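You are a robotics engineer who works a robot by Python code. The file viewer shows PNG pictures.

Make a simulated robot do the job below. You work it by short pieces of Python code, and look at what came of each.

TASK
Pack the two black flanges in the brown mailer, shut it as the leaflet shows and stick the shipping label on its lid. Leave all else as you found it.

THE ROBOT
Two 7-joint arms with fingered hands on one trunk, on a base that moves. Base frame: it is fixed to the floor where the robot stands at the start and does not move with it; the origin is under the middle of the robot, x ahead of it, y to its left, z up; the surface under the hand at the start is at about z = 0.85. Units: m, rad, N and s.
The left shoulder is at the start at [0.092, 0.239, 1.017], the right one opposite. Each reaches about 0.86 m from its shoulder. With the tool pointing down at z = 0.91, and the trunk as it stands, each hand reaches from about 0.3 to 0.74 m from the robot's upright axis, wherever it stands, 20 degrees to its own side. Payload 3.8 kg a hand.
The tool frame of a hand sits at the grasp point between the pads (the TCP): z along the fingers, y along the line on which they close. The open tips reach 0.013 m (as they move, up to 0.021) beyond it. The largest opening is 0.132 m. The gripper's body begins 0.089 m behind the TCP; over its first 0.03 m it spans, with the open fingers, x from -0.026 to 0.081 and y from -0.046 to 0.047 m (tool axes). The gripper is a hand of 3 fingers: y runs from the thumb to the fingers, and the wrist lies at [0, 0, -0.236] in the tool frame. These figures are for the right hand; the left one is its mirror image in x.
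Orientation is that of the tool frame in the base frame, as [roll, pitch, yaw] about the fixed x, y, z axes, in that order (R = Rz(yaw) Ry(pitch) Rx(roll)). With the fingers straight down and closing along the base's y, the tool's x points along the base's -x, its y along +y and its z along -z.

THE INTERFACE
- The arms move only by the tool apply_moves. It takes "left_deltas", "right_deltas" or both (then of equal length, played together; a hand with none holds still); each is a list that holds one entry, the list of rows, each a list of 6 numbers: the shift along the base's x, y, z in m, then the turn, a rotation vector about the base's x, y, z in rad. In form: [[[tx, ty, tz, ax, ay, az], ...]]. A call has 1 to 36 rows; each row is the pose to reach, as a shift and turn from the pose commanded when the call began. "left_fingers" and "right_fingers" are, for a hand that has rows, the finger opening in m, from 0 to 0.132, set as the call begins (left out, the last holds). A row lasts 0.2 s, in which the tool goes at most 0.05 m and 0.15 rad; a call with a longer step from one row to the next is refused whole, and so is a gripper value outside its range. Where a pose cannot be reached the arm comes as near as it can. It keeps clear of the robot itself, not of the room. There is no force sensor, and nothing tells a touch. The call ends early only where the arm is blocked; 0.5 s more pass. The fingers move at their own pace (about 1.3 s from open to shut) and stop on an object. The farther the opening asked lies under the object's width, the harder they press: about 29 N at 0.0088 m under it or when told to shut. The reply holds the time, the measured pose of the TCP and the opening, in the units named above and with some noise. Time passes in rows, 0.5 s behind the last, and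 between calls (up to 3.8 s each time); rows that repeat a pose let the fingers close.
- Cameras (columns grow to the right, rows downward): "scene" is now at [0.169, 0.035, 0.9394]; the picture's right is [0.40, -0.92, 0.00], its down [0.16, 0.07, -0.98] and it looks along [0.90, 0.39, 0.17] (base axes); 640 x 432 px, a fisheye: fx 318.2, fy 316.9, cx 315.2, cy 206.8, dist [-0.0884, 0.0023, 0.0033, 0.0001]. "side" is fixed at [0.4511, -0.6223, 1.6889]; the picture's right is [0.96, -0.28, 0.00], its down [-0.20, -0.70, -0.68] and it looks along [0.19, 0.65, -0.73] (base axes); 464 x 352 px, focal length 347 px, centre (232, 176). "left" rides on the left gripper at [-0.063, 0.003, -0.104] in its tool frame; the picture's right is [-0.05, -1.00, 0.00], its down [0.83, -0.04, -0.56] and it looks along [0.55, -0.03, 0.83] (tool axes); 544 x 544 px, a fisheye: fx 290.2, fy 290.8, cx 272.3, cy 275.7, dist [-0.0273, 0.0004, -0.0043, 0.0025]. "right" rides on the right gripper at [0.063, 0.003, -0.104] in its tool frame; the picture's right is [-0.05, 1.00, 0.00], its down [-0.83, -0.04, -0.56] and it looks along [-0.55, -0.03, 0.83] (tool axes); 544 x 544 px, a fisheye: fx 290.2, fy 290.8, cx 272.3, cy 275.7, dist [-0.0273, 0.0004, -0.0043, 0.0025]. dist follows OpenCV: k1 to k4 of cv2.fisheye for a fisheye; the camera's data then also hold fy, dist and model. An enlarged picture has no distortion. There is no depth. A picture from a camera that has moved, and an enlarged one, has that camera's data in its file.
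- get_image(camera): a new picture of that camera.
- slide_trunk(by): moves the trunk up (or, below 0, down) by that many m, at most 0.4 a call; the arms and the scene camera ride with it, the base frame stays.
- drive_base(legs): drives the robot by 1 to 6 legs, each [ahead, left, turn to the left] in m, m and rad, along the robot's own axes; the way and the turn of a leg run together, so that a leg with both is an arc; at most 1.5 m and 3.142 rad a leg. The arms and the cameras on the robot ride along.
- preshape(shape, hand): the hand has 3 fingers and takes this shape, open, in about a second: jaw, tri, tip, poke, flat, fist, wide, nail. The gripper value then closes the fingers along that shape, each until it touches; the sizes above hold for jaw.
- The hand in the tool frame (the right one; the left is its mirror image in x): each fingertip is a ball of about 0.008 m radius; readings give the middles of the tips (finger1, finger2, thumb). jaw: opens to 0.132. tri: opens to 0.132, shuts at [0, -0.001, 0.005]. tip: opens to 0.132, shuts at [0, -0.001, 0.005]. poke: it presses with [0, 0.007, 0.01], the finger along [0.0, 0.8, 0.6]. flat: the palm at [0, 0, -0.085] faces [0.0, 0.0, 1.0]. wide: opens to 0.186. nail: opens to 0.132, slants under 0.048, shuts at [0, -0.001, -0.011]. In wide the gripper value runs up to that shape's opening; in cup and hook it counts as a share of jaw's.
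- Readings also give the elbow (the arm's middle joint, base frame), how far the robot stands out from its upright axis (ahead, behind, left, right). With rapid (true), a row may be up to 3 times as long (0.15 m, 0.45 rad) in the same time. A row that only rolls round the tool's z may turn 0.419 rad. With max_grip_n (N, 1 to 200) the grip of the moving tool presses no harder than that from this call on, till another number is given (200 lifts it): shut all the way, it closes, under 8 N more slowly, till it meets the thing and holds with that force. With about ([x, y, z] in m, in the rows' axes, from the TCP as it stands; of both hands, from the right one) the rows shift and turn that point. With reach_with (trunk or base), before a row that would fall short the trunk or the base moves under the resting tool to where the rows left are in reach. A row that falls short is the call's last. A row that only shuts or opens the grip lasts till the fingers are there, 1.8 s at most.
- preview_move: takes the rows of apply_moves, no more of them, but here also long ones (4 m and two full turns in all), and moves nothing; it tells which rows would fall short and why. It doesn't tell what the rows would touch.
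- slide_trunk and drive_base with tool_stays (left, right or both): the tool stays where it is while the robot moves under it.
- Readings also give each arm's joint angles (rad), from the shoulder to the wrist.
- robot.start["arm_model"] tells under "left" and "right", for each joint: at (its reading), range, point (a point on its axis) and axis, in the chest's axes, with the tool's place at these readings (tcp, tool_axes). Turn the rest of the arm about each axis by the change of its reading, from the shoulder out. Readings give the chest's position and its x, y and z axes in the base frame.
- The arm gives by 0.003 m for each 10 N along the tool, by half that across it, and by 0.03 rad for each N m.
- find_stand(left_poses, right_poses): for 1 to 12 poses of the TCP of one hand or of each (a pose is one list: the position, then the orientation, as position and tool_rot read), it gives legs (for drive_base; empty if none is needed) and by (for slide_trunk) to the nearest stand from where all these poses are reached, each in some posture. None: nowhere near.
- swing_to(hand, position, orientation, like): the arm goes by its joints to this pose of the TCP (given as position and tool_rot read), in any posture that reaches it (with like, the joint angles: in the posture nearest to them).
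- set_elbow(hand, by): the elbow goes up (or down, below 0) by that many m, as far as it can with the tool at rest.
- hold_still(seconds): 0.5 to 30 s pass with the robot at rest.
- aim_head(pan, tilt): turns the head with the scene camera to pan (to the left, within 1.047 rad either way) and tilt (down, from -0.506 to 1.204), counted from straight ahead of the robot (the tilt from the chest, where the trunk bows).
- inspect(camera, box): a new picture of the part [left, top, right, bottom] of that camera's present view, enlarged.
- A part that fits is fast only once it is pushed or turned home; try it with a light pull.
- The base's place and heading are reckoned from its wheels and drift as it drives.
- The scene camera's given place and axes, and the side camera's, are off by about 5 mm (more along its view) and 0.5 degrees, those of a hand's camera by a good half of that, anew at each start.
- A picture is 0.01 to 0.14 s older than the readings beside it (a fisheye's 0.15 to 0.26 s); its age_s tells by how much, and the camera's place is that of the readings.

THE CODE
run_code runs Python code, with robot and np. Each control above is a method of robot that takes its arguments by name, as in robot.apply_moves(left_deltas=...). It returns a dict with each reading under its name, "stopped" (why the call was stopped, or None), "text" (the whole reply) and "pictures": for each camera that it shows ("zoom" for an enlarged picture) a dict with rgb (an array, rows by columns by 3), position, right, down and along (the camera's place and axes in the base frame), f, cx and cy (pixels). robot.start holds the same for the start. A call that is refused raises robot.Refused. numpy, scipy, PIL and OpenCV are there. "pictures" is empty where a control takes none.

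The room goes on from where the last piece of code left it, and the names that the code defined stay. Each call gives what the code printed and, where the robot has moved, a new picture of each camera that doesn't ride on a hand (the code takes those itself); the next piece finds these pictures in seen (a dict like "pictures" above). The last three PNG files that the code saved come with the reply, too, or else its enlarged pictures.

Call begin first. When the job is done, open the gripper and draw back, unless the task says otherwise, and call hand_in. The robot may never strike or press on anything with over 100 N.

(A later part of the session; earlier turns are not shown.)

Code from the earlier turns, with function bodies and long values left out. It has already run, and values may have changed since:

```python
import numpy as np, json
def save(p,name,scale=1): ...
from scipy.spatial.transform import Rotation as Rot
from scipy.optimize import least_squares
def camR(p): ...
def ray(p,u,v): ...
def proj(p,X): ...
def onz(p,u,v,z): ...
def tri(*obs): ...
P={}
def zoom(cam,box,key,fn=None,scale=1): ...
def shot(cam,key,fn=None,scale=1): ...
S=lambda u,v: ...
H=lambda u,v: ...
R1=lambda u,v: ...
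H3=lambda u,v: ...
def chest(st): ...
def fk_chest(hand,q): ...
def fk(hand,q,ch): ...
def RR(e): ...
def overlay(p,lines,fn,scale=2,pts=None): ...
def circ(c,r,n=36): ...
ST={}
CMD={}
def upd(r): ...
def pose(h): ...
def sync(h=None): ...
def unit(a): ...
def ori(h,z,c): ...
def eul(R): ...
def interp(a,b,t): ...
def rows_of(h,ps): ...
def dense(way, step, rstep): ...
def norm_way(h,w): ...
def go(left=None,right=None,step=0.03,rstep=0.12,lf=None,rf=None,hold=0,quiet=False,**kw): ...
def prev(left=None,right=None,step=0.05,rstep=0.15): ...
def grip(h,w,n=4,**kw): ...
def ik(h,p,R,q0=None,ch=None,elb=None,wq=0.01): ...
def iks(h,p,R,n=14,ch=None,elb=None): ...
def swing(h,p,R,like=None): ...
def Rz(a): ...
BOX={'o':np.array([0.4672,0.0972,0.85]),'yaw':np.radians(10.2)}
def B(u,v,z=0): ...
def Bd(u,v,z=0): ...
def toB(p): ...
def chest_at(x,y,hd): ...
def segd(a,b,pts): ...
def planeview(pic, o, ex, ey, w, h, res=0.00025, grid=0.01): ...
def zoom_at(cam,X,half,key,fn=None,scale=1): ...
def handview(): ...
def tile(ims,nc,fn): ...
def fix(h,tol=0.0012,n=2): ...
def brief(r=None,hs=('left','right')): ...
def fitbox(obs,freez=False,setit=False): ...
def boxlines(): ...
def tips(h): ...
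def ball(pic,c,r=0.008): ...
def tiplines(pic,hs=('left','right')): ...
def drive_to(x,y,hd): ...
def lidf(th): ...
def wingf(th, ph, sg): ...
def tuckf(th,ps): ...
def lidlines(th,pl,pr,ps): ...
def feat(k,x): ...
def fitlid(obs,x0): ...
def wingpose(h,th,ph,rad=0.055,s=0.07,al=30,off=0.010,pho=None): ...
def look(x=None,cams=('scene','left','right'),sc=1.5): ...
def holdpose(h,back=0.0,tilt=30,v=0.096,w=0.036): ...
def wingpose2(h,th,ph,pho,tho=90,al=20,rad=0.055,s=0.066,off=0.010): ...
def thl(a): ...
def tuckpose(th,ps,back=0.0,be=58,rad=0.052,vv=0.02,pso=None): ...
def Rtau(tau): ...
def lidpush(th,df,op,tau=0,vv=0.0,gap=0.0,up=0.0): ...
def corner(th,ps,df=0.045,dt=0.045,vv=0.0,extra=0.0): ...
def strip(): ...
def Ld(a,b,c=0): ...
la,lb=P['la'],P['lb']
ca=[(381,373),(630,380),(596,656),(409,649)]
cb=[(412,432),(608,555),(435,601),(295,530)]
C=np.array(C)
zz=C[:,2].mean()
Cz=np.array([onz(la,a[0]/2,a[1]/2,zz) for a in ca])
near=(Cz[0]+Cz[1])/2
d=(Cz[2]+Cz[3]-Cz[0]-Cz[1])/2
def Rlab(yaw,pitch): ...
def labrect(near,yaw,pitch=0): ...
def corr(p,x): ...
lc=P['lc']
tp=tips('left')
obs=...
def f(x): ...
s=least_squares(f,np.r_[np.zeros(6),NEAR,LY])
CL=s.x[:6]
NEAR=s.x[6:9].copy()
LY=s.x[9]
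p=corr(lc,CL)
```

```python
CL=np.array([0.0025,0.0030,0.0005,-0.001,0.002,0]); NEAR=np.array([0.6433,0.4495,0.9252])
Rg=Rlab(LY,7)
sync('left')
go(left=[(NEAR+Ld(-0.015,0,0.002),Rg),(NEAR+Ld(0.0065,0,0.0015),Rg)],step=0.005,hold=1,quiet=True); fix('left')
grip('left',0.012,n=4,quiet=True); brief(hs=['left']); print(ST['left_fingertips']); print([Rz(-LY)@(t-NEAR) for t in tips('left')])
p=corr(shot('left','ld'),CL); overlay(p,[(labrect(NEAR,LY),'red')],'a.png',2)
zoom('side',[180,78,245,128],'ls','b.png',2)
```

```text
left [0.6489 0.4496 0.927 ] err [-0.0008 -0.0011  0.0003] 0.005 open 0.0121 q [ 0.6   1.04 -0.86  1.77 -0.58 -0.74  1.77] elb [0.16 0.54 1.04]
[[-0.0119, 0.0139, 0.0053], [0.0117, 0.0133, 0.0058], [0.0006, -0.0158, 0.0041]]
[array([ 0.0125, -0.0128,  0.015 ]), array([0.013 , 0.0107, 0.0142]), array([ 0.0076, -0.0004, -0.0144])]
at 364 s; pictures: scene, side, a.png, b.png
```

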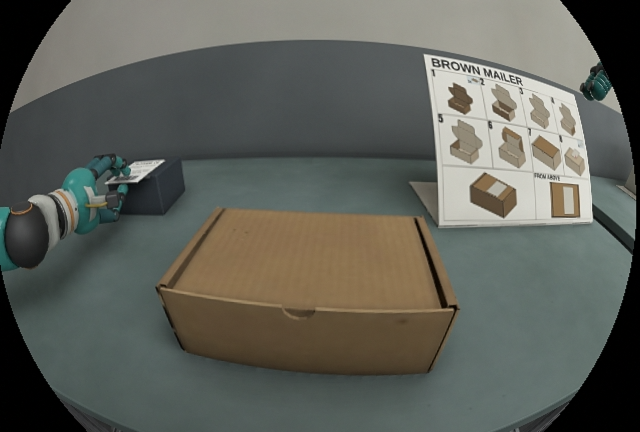

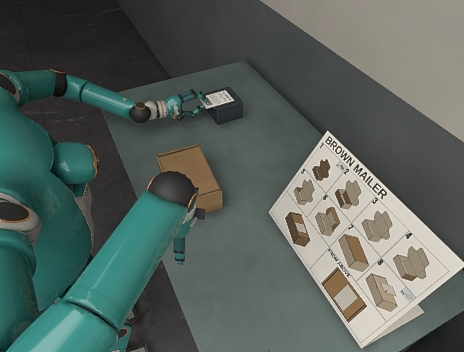

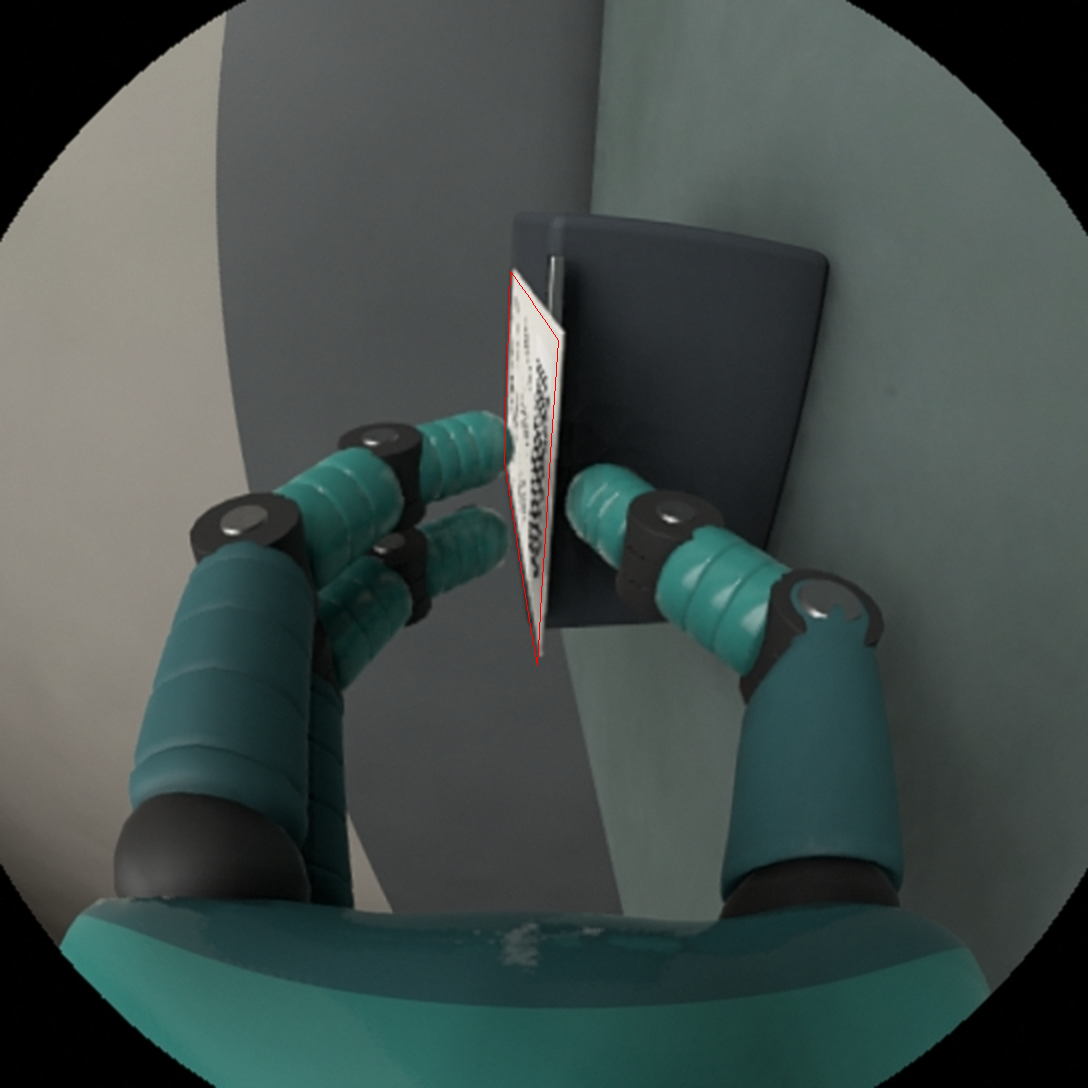

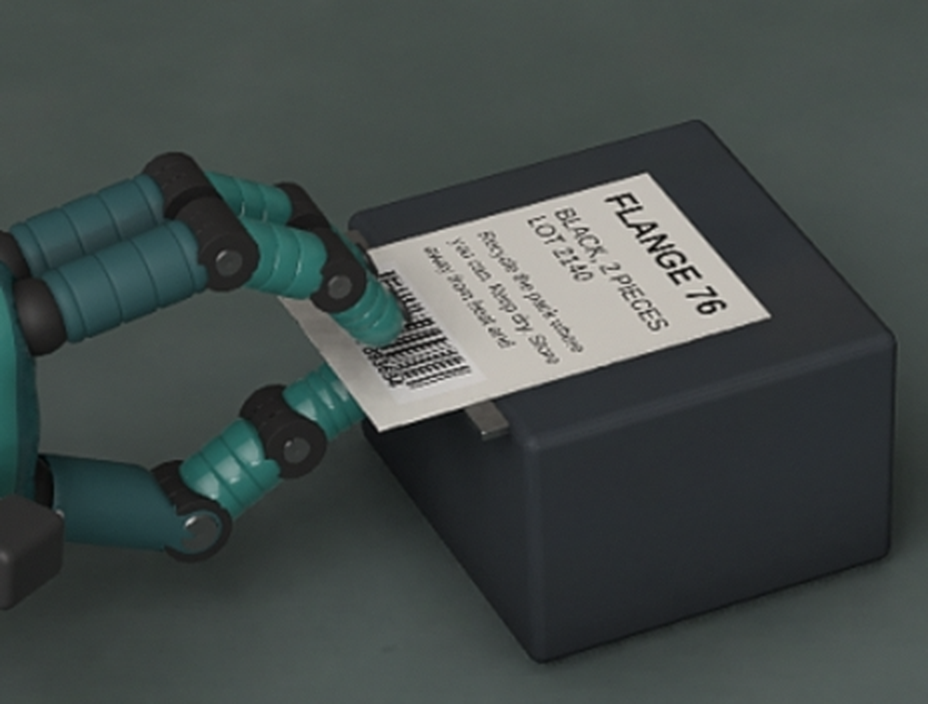

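```python
Rg=Rlab(LY,3)
go(left=[(NEAR+Ld(0.0085,0.0005,0.0003),Rg)],step=0.003,rstep=0.03,hold=1,quiet=True); print([Rz(-LY)@(t-NEAR) for t in tips('left')])
grip('left',0.0,n=6,max_grip_n=12,quiet=True); print(ST['left_fingertips'],ST['left_opening']); print([Rz(-LY)@(t-NEAR) for t in tips('left')])
p=corr(shot('left','le'),CL); overlay(p,[],'a.png',1.5)
GP=pose('left')
pc=CMD['left'][0]
go(left=[(pc+Ld(-0.015,0,0.002),Rg)],step=0.002,hold=1); print(ST['left_fingertips'])
p=corr(shot('left','lf'),CL); overlay(p,[],'b.png',1.5)
zoom('side',[180,78,245,128],'ls','c.png',2)
```

```text
[array([ 0.0125, -0.0131,  0.0163]), array([0.0131, 0.0105, 0.0156]), array([ 0.0097, -0.0007, -0.0133])]
[[-0.0126, 0.0056, 0.0048], [0.0121, 0.0067, 0.0052], [0.0004, -0.007, 0.0047]] 0.0001
[array([ 0.0115, -0.0139,  0.0078]), array([0.0121, 0.0108, 0.0089]), array([ 0.0108, -0.001 , -0.0048])]
left [0.6359 0.4479 0.9301] err [-0.0009 -0.0009  0.0026] 0.006 open 0.0001 q [ 0.52  1.02 -0.82  1.79 -0.73 -0.75  1.84] elb [0.15 0.54 1.02]
right [ 0.4793 -0.1769  1.0704] err [-0.0001  0.0016  0.0004] 0.017 open 0.1317 q [ 1.05  1.88 -0.75  2.29  2.12 -1.12 -0.31] elb [ 0.26 -0.5   1.29]
[[-0.0126, 0.0056, 0.0048], [0.0121, 0.0067, 0.0052], [0.0004, -0.007, 0.0047]]
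at 369 s; pictures: scene, side, a.png, b.png, c.png
```

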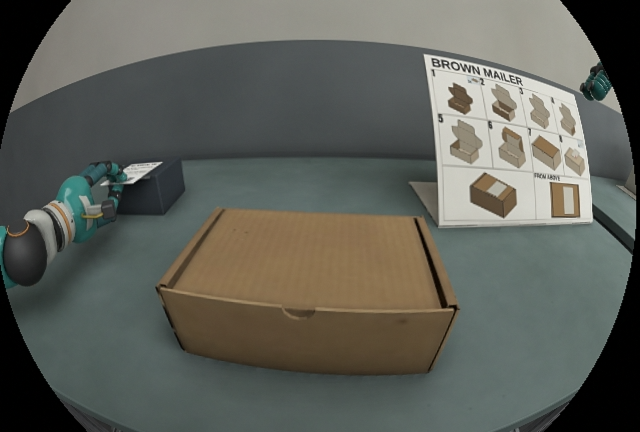

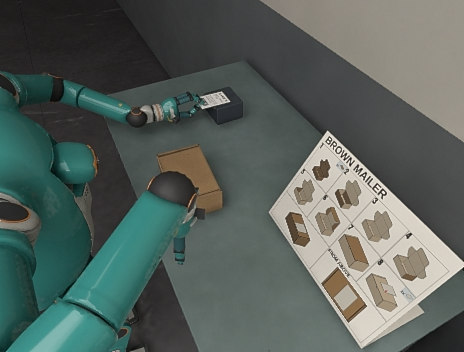

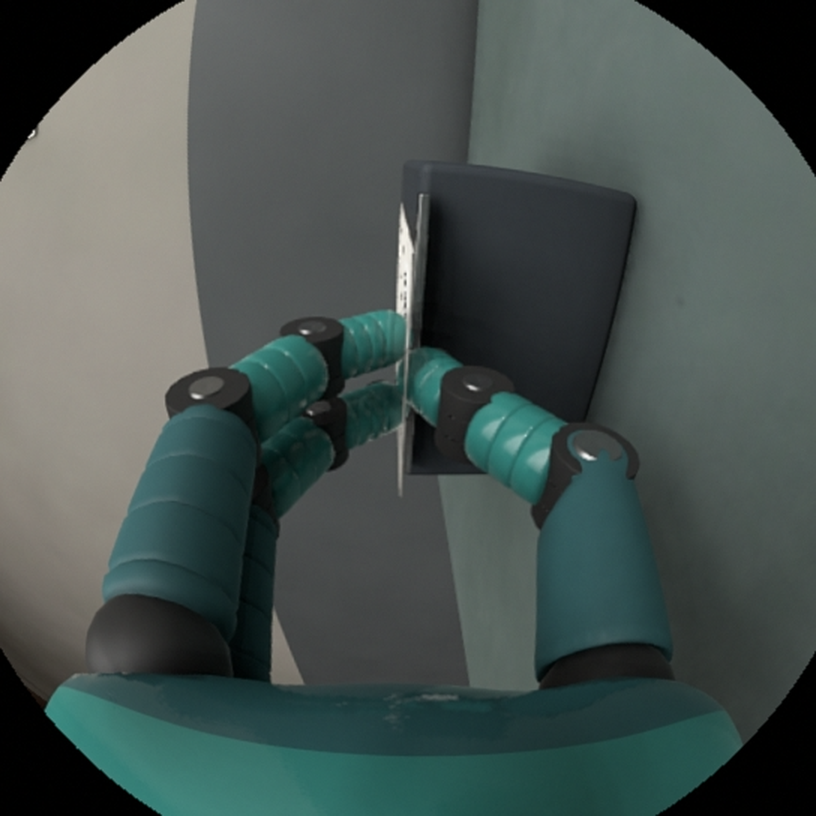

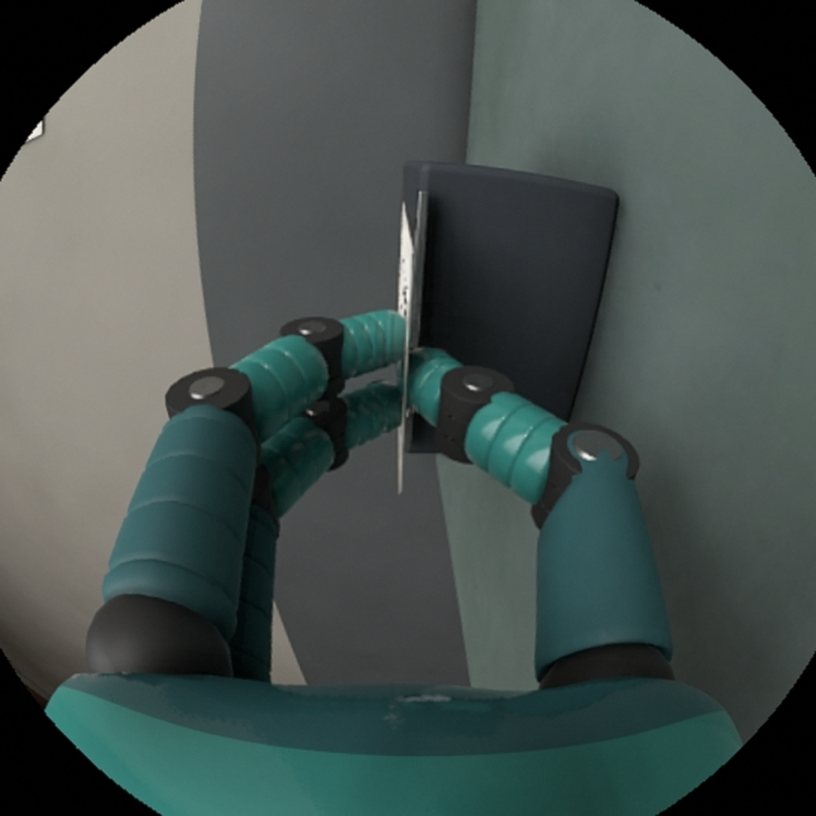

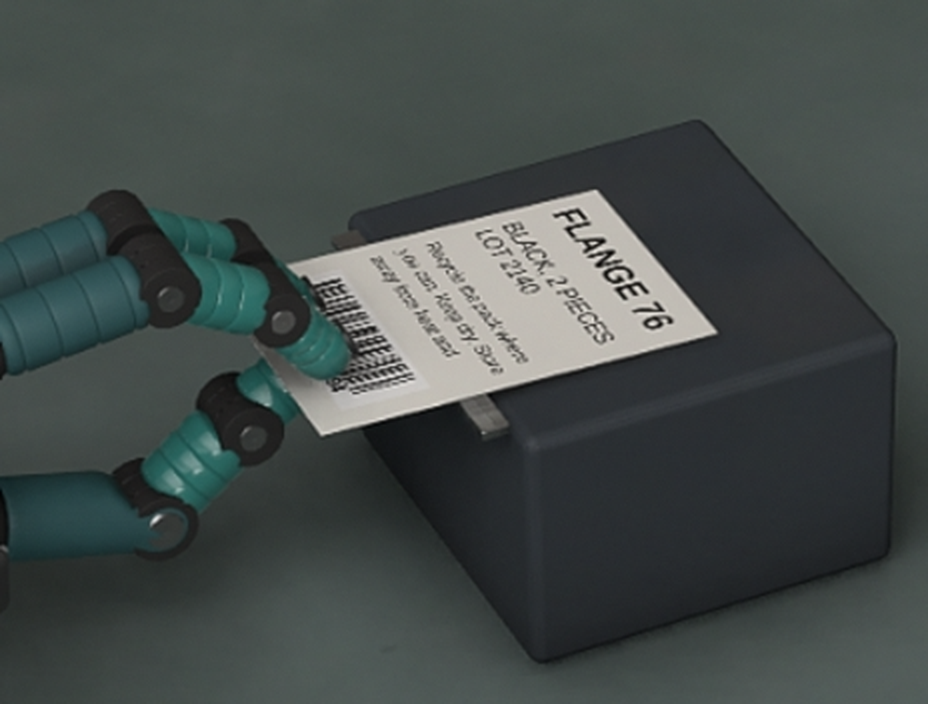

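```python
go(left=[(pc+Ld(-0.03,0,0.015),Rg),(pc+Ld(-0.05,0,0.07),Rg)],step=0.005,hold=3); print(ST['left_fingertips'])
p=corr(shot('left','lg'),CL); overlay(p,[],'a.png',1.5)
zoom('side',[160,60,245,128],'ls','b.png',2)
zoom('scene',[30,80,190,240],'z','c.png',1.5)
```

```text
left [0.6011 0.4415 0.9959] err [-0.0013 -0.0007  0.0004] 0.006 open 0.0001 q [ 0.5   1.2  -0.77  2.06 -0.53 -0.87  1.73] elb [0.12 0.56 1.07]
right [ 0.4793 -0.1769  1.0703] err [-0.0001  0.0016  0.0003] 0.018 open 0.1317 q [ 1.05  1.88 -0.75  2.28  2.12 -1.12 -0.31] elb [ 0.26 -0.5   1.29]
[[-0.0126, 0.0056, 0.0048], [0.0121, 0.0067, 0.0052], [0.0004, -0.007, 0.0047]]
at 373 s; pictures: scene, side, a.png, b.png, c.png
```

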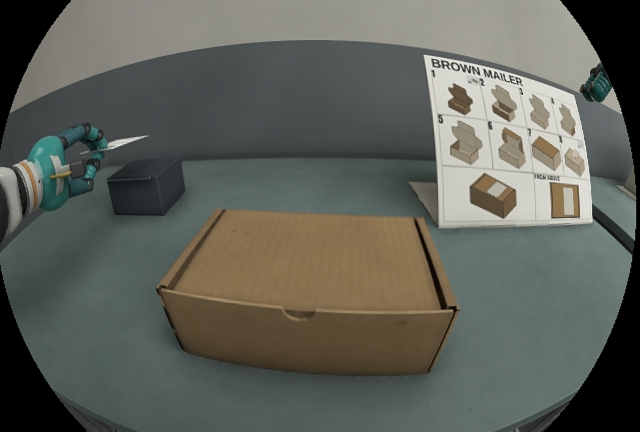

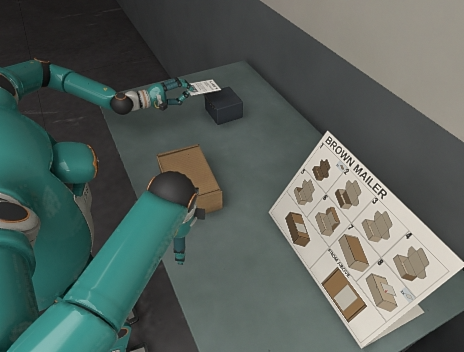

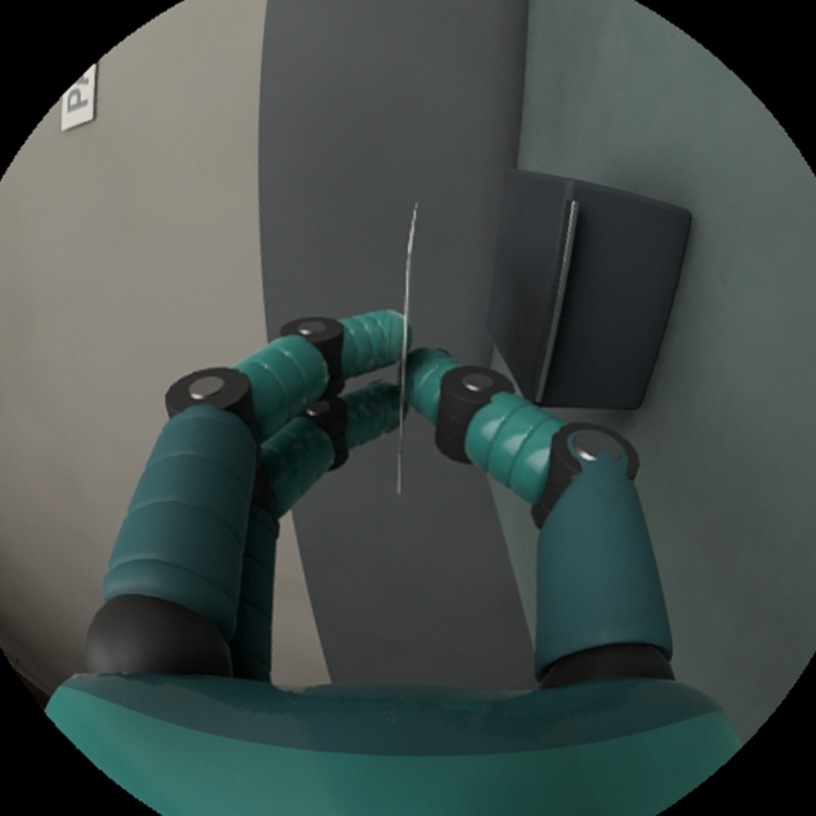

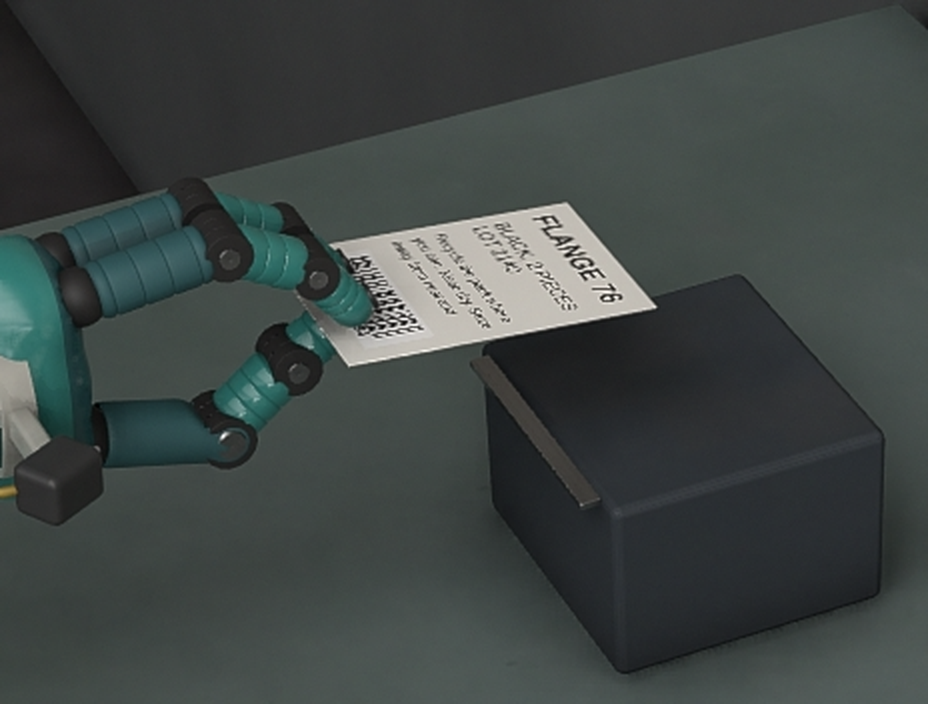

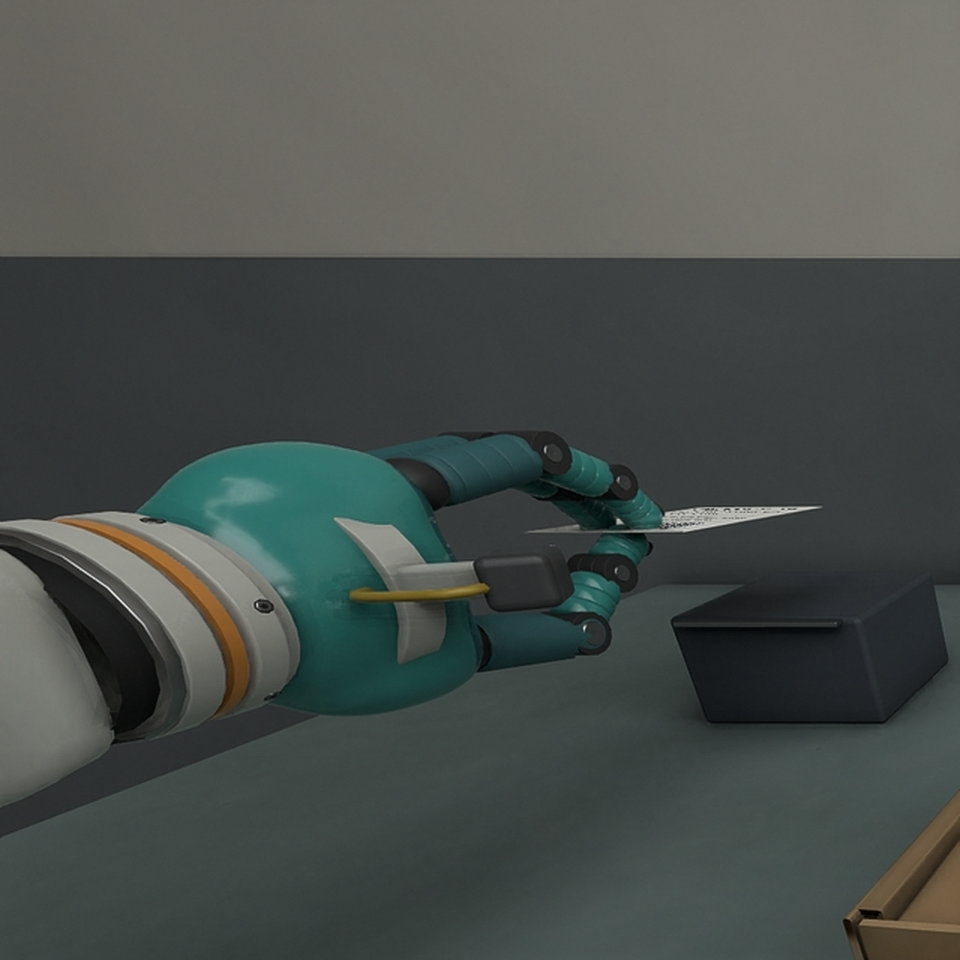

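```python
for (su,sv,sh) in [(-0.48,-0.21,12),(-0.50,-0.2,10),(-0.47,-0.26,18)]:
    t=B(su,sv); ch=chest_at(t[0],t[1],BOX['yaw']+np.radians(sh))
    print('stand',su,sv,sh)
    for pit,du in ((15,0),(15,-0.05),(25,0)):
        q,e,a,pts=ik('left',B(0.02+du,-0.02,0.10),Rlab(BOX['yaw'],pit),ST['left_joint angles'],ch); print(' L',pit,du,q.round(2),round(e,4),round(a,3),'elb',toB(pts[3]),'wr',toB(pts[5]))
    Rr=ori('right',Bd(0.25,0.5,-0.83),Bd(-1,0.5,0))
    q,e,a,pts=ik('right',B(0.115,-0.02,0.09),Rr,ST['right_joint angles'],ch); print(' R',q.round(2),round(e,4),round(a,3),'elb',toB(pts[3]))
```

```text
stand -0.48 -0.21 12
 L 15 0 [ 0.56  0.59 -0.78  2.09 -0.31 -1.08  1.05] 0.0 0.0 elb [-0.3977  0.201   0.0925] wr [-0.2084 -0.0201  0.1612]
 L 15 -0.05 [ 0.39  0.57 -0.73  2.25 -0.36 -1.11  0.95] 0.0 0.0 elb [-0.4459  0.1934  0.068 ] wr [-0.2583 -0.0201  0.1612]
 L 25 0 [ 0.66  0.61 -0.76  2.11 -0.04 -1.25  0.97] 0.0 0.0 elb [-0.3698  0.2058  0.1126] wr [-0.1943 -0.0201  0.1999]
 R [ 1.44  0.41 -1.11  1.07  1.32 -1.    0.01] 0.0 0.0 elb [-0.1008 -0.3928  0.2869]
stand -0.5 -0.2 10
 L 15 0 [ 0.57  0.57 -0.76  2.05 -0.31 -1.09  1.06] 0.0 0.0 elb [-0.3962  0.2023  0.0927] wr [-0.2084 -0.0201  0.1612]
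 L 15 -0.05 [ 0.36  0.48 -0.65  2.2  -0.36 -1.09  0.87] 0.0 0.0 elb [-0.455   0.1779  0.0536] wr [-0.2583 -0.0201  0.1612]
 L 25 0 [ 0.7   0.62 -0.78  2.07 -0.04 -1.25  1.02] 0.0 0.0 elb [-0.3644  0.2131  0.1218] wr [-0.1943 -0.0201  0.1999]
 R [ 1.46  0.33 -1.07  0.91  1.37 -1.   -0.14] 0.0 0.0 elb [-0.1311 -0.3715  0.2878]
stand -0.47 -0.26 18
 L 15 0 [ 0.58  0.65 -0.77  2.05 -0.2  -0.94  1.03] 0.0 0.0 elb [-0.4298  0.1732  0.1062] wr [-0.2084 -0.0201  0.1612]
 L 15 -0.05 [ 0.45  0.69 -0.74  2.22 -0.24 -0.98  1.  ] 0.0 0.0 elb [-0.4721  0.1783  0.095 ] wr [-0.2584 -0.0201  0.1612]
 L 25 0 [ 0.72  0.71 -0.81  2.07  0.07 -1.1   0.99] 0.0 0.0 elb [-0.3987  0.1898  0.1403] wr [-0.1943 -0.0201  0.1999]
 R [ 1.44  0.43 -1.12  1.1   1.27 -0.99  0.14] 0.0 0.0 elb [-0.0717 -0.4086  0.2892]
at 373 s; pictures: none, as the robot has not moved
```

```python
go(left=[(pc+Ld(-0.05,0,0.12),Rlab(LY,8))],step=0.01,quiet=True)
t=B(-0.48,-0.23); drive_to(t[0],t[1],BOX['yaw']+np.radians(14)); brief(); print(ST['left_fingertips'])
upd(robot.aim_head(pan=0.15,tilt=0.4))
p=corr(shot('left','lg'),CL); overlay(p,boxlines(),'a.png',1.5)
```

```text
None [-0.0063, -0.1734, 0.33]
left [0.4286 0.3026 1.0476] err [0. 0. 0.] 0.0 open 0.0001 q [ 0.64  1.33 -0.76  2.17 -0.19 -0.92  1.6 ] elb [-0.05  0.37  1.12]
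right [ 0.3918 -0.3245  1.0696] err [0. 0. 0.] 0.0 open 0.1317 q [ 1.05  1.88 -0.75  2.28  2.12 -1.12 -0.3 ] elb [ 0.22 -0.67  1.29]
[[-0.0126, 0.0056, 0.0048], [0.0121, 0.0067, 0.0052], [0.0004, -0.007, 0.0047]]
at 379 s; pictures: scene, side, a.png
```

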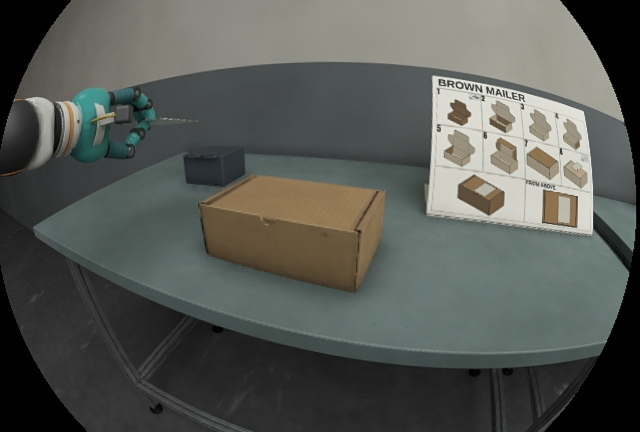

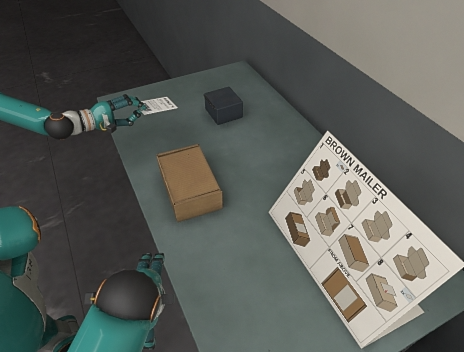

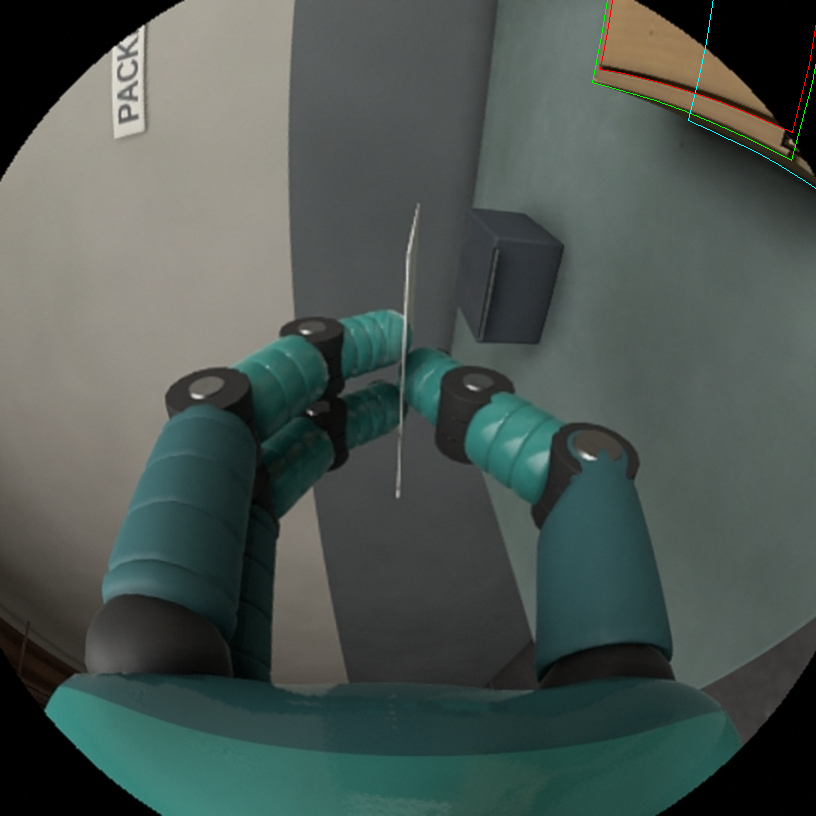

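```python
sc=shot('scene','scene')
x=fitbox([(sc,'FLt',198,204),(sc,'FRt',360,232),(sc,'FRb',355,292),(sc,'FLb',209,255),(sc,'BRt',386,191),(sc,'BLt',251,176)],setit=True)
def labpose(u,v,w,pit,dyaw=0):
    R=Rlab(BOX['yaw']+np.radians(dyaw),pit); return B(u,v,w)-R[:,2]*0.0048,R   # (u,v,w) = pinch point
prev(left=[labpose(0.02,0.1,0.19,10),labpose(0.024,-0.02,0.14,14),labpose(0.024,-0.02,0.10,14)])
go(left=[labpose(0.02,0.1,0.19,10),labpose(0.024,-0.02,0.14,14)],step=0.015,rstep=0.06,hold=2,quiet=True); fix('left')
Rv=ori('right',Bd(0.1,0.25,-0.96),Bd(0,-1,0))
Rr=ori('right',Bd(0.25,0.5,-0.83),Bd(-0.4,-1,0))
prev(right=[(B(0.0,-0.25,0.2),Rr),(B(0.08,-0.13,0.17),Rr),(B(0.115,-0.02,0.09),Rr)])
go(right=[(B(0.0,-0.25,0.2),Rr),(B(0.075,-0.15,0.18),Rv)],hold=3)
p=shot('right','rv'); overlay(p,boxlines(),'a.png',2)
zoom('side',[150,130,235,225],'sv','b.png',2)
zoom('scene',[180,130,400,310],'hv','c.png',1.5)
```

```text
fit [0.4517 0.1038] 5.87 dz 0.0 res mm [0.9 2.6 2.  4.9 1.8 4.5]
every row is in reach
every row is in reach
left [0.472  0.0884 0.9937] err [-0.001   0.0025  0.0025] 0.002 open 0.0001 q [ 0.84  0.83 -1.01  2.17 -0.2  -1.18  1.34] elb [0.07 0.31 1.03]
right [ 0.5419 -0.0399  1.0384] err [ 0.0002 -0.0022  0.0084] 0.008 open 0.1317 q [ 1.57  0.68 -1.05  1.34  1.53 -1.49 -1.96] elb [ 0.41 -0.38  1.21]
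at 389 s; pictures: scene, side, a.png, b.png, c.png
```

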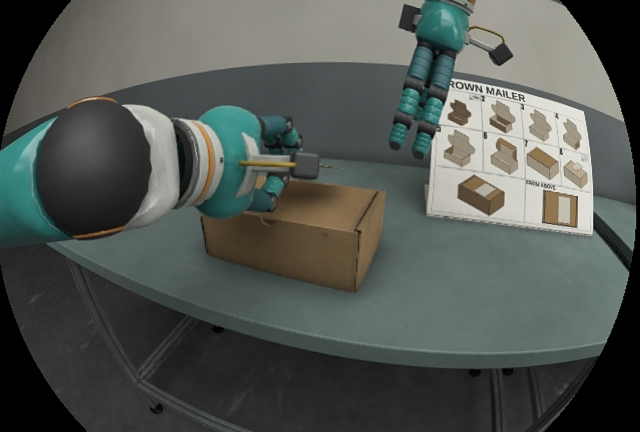

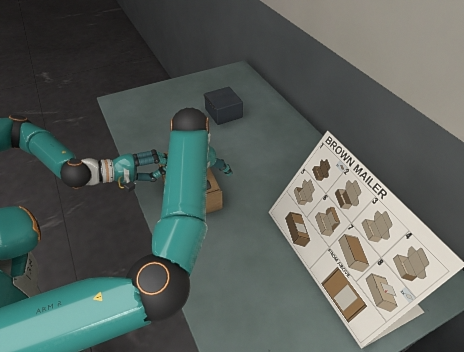

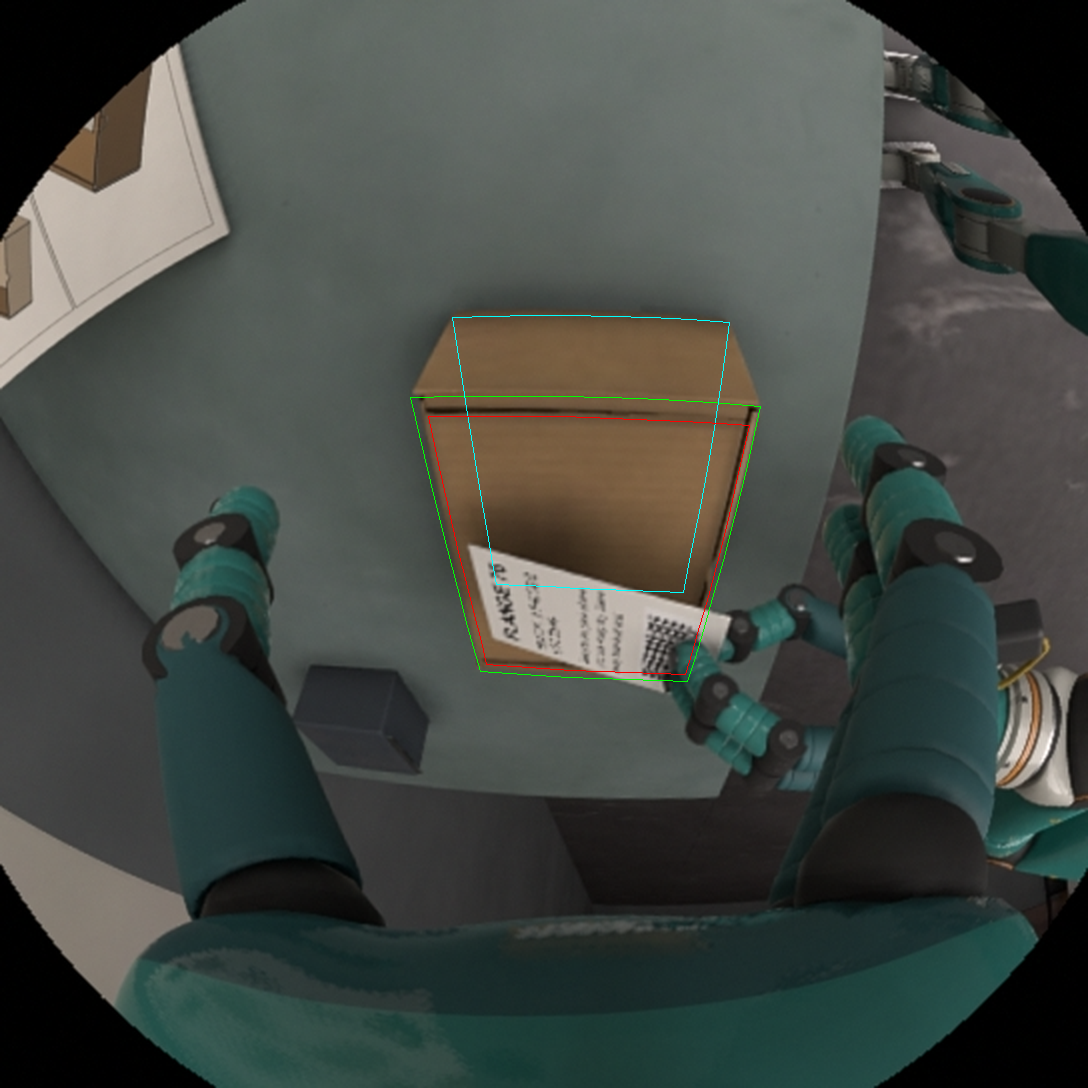

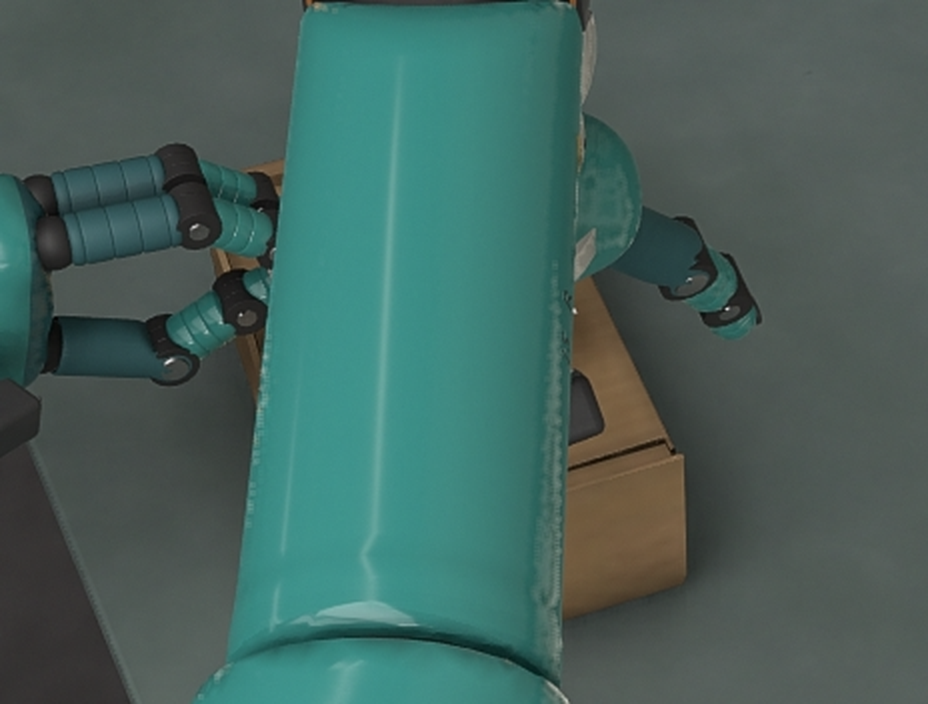

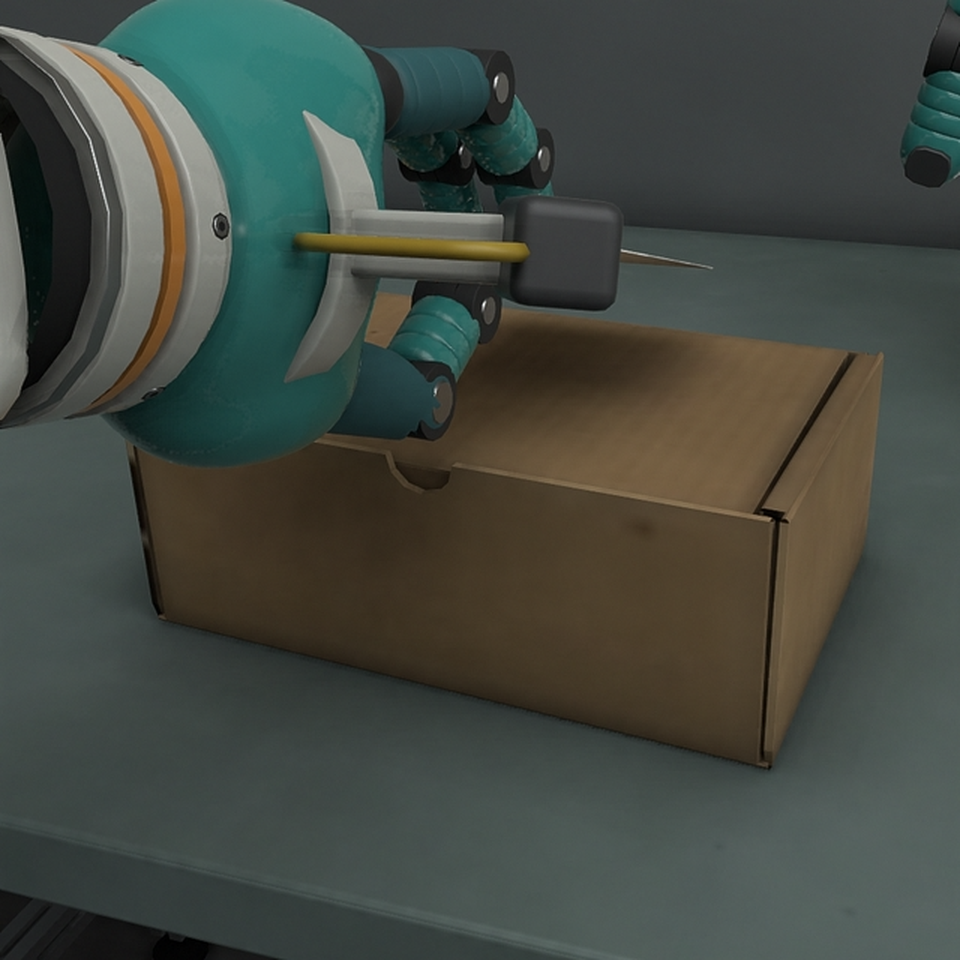

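```python
rv,hv=P['rv'],P['hv']
BR,e1=tri((rv,413/2,394/2),(hv,883/1.5,354/1.5)); FR,e2=tri((rv,758/2,403/2),(hv,788/1.5,520/1.5)); LF,e3=tri((rv,468/2,544/2),(hv,713/1.5,268/1.5))
print(toB(BR),e1,toB(FR),e2,toB(LF),e3)
p,R=pose('left'); print('model far right',toB(p+R@np.array([-0.0375,0,0.1088])),'near right',toB(p+R@np.array([-0.0375,0,-0.0067])))
z=zoom('right',[195,180,395,380],'rz'); overlay(z,boxlines(),'a.png',2)
l=corr(shot('left','lh'),CL); overlay(l,boxlines(),'b.png',2)
```

```text
[ 0.1431 -0.1121  0.0769] [0.0001 0.0001] [ 0.0011 -0.1117  0.0779] [0.0008 0.0008] [ 0.1214 -0.0536  0.1083] [0.0008 0.0008]
model far right [ 0.1242 -0.0547  0.1173] near right [ 0.0122 -0.0549  0.1453]
at 389 s; pictures: a.png, b.png
```

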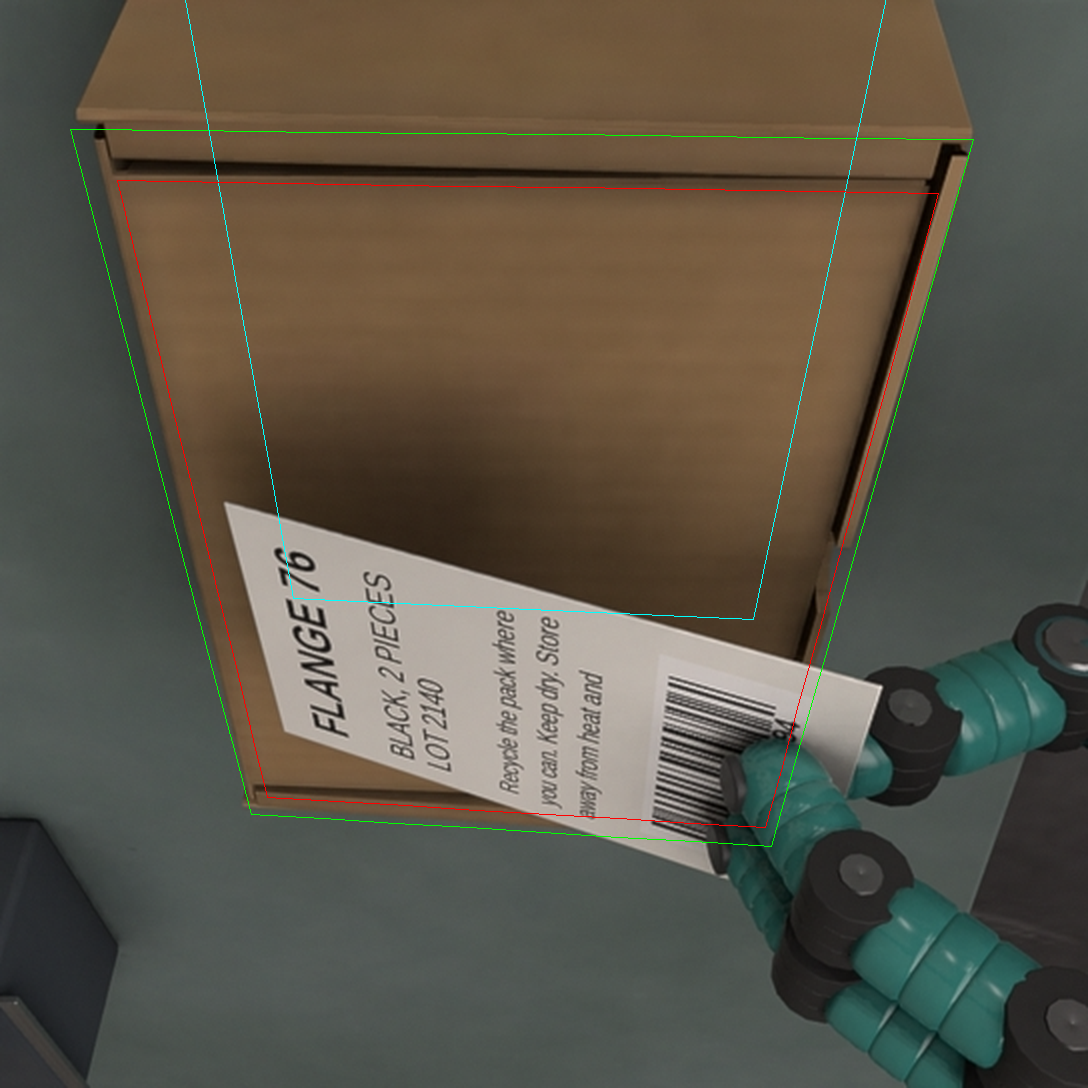

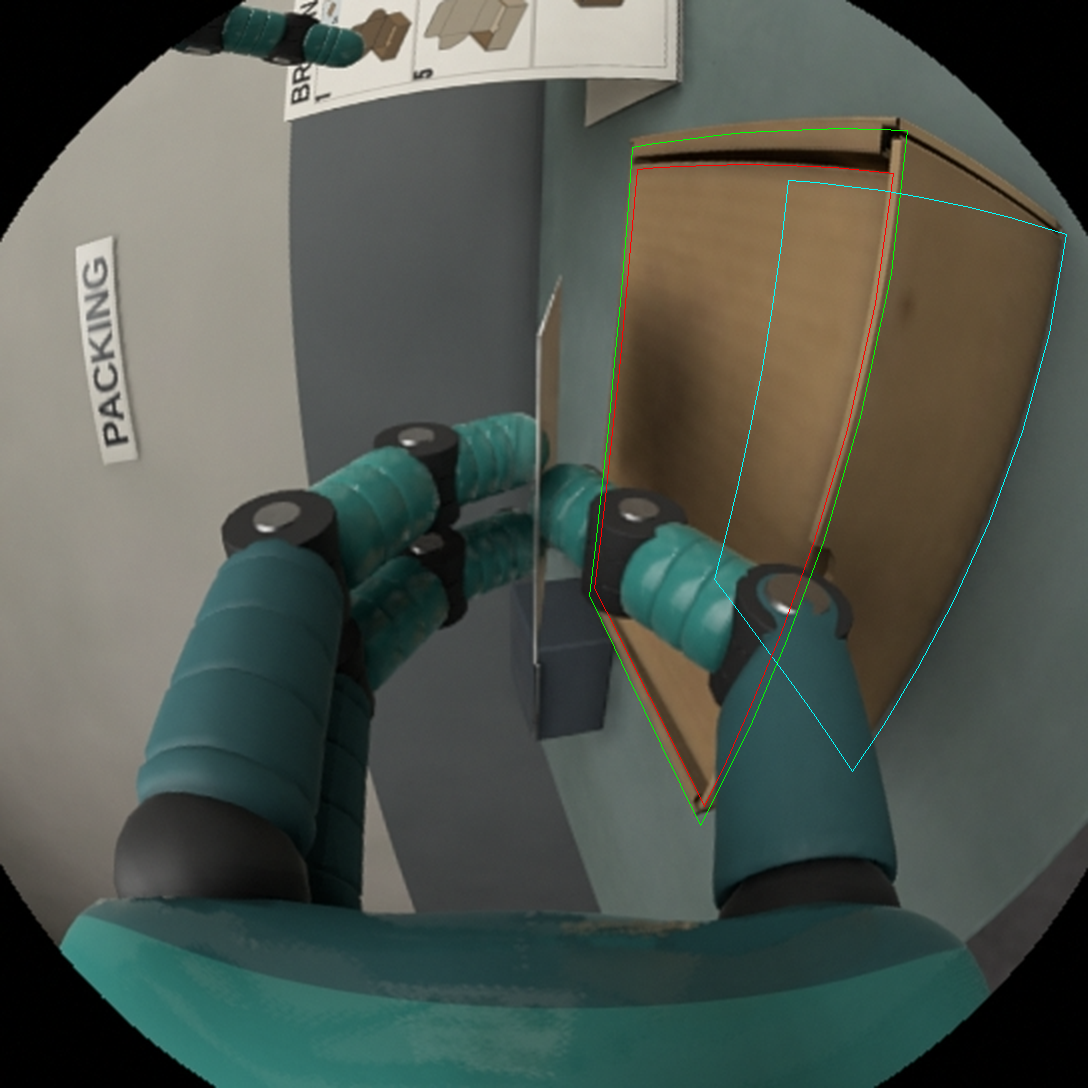

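```python
z=P['rz']; l=P['lh']
nr,e=tri((z,882/2,685/2),(l,540/2,337/2)); fr,e2=tri((z,224/2,502/2),(l,562/2,277/2)); print('near right',toB(nr),e,'far right',toB(fr),e2,np.linalg.norm(nr-fr))
print('far left',toB(onz(z,285/2,731/2,fr[2])),'far right',toB(onz(z,224/2,502/2,fr[2])))
print('box BR,FR,BL',[toB(onz(z,u/2,v/2,0.929)) for u,v in [(77,118),(972,138),(243,804)]])
```

```text
near right [ 0.0125 -0.0612  0.1473] [0.0009 0.0009] far right [ 0.1194 -0.0592  0.1137] [0.0008 0.0008] 0.11204339401686476
far left [0.1168 0.0112 0.1137] far right [ 0.1191 -0.0603  0.1137]
box BR,FR,BL [array([ 0.1419, -0.1138,  0.079 ]), array([ 0.0007, -0.112 ,  0.079 ]), array([0.1452, 0.1038, 0.079 ])]
at 389 s; pictures: none, as the robot has not moved
```

```python
p,R=pose('left'); print(toB(p+R[:,2]*0.0048))
sync('left')
go(left=[labpose(0.0315,-0.0205,0.122,14)],step=0.004,hold=3,quiet=True); p,R=pose('left'); print(toB(p+R[:,2]*0.0048))
sync('right')
go(right=[(B(0.085,-0.085,0.19),ori('right',Bd(0.1,0.0,-1),Bd(0,-1,0)))],hold=3,step=0.015)
z=zoom('right',[150,130,400,380],'rz'); overlay(z,[],'a.png',2)
z=zoom('scene',[240,150,400,260],'hz'); overlay(z,[],'b.png',1.5)
l=corr(shot('left','lh'),CL); overlay(l,[],'c.png',2)
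```

```text
[ 0.0233 -0.0174  0.1425]
[ 0.0335 -0.0228  0.1227]
left [0.4826 0.0845 0.974 ] err [ 0.0021 -0.0017  0.0008] 0.002 open 0.0001 q [ 0.83  0.8  -1.04  2.11 -0.25 -1.14  1.37] elb [0.07 0.3  1.02]
right [0.5429 0.0309 1.0423] err [-0.0021  0.0029  0.0023] 0.002 open 0.1317 q [ 1.8   0.26 -1.17  0.7   1.47 -1.65 -2.11] elb [ 0.37 -0.23  1.24]
at 392 s; pictures: scene, side, a.png, b.png, c.png
```

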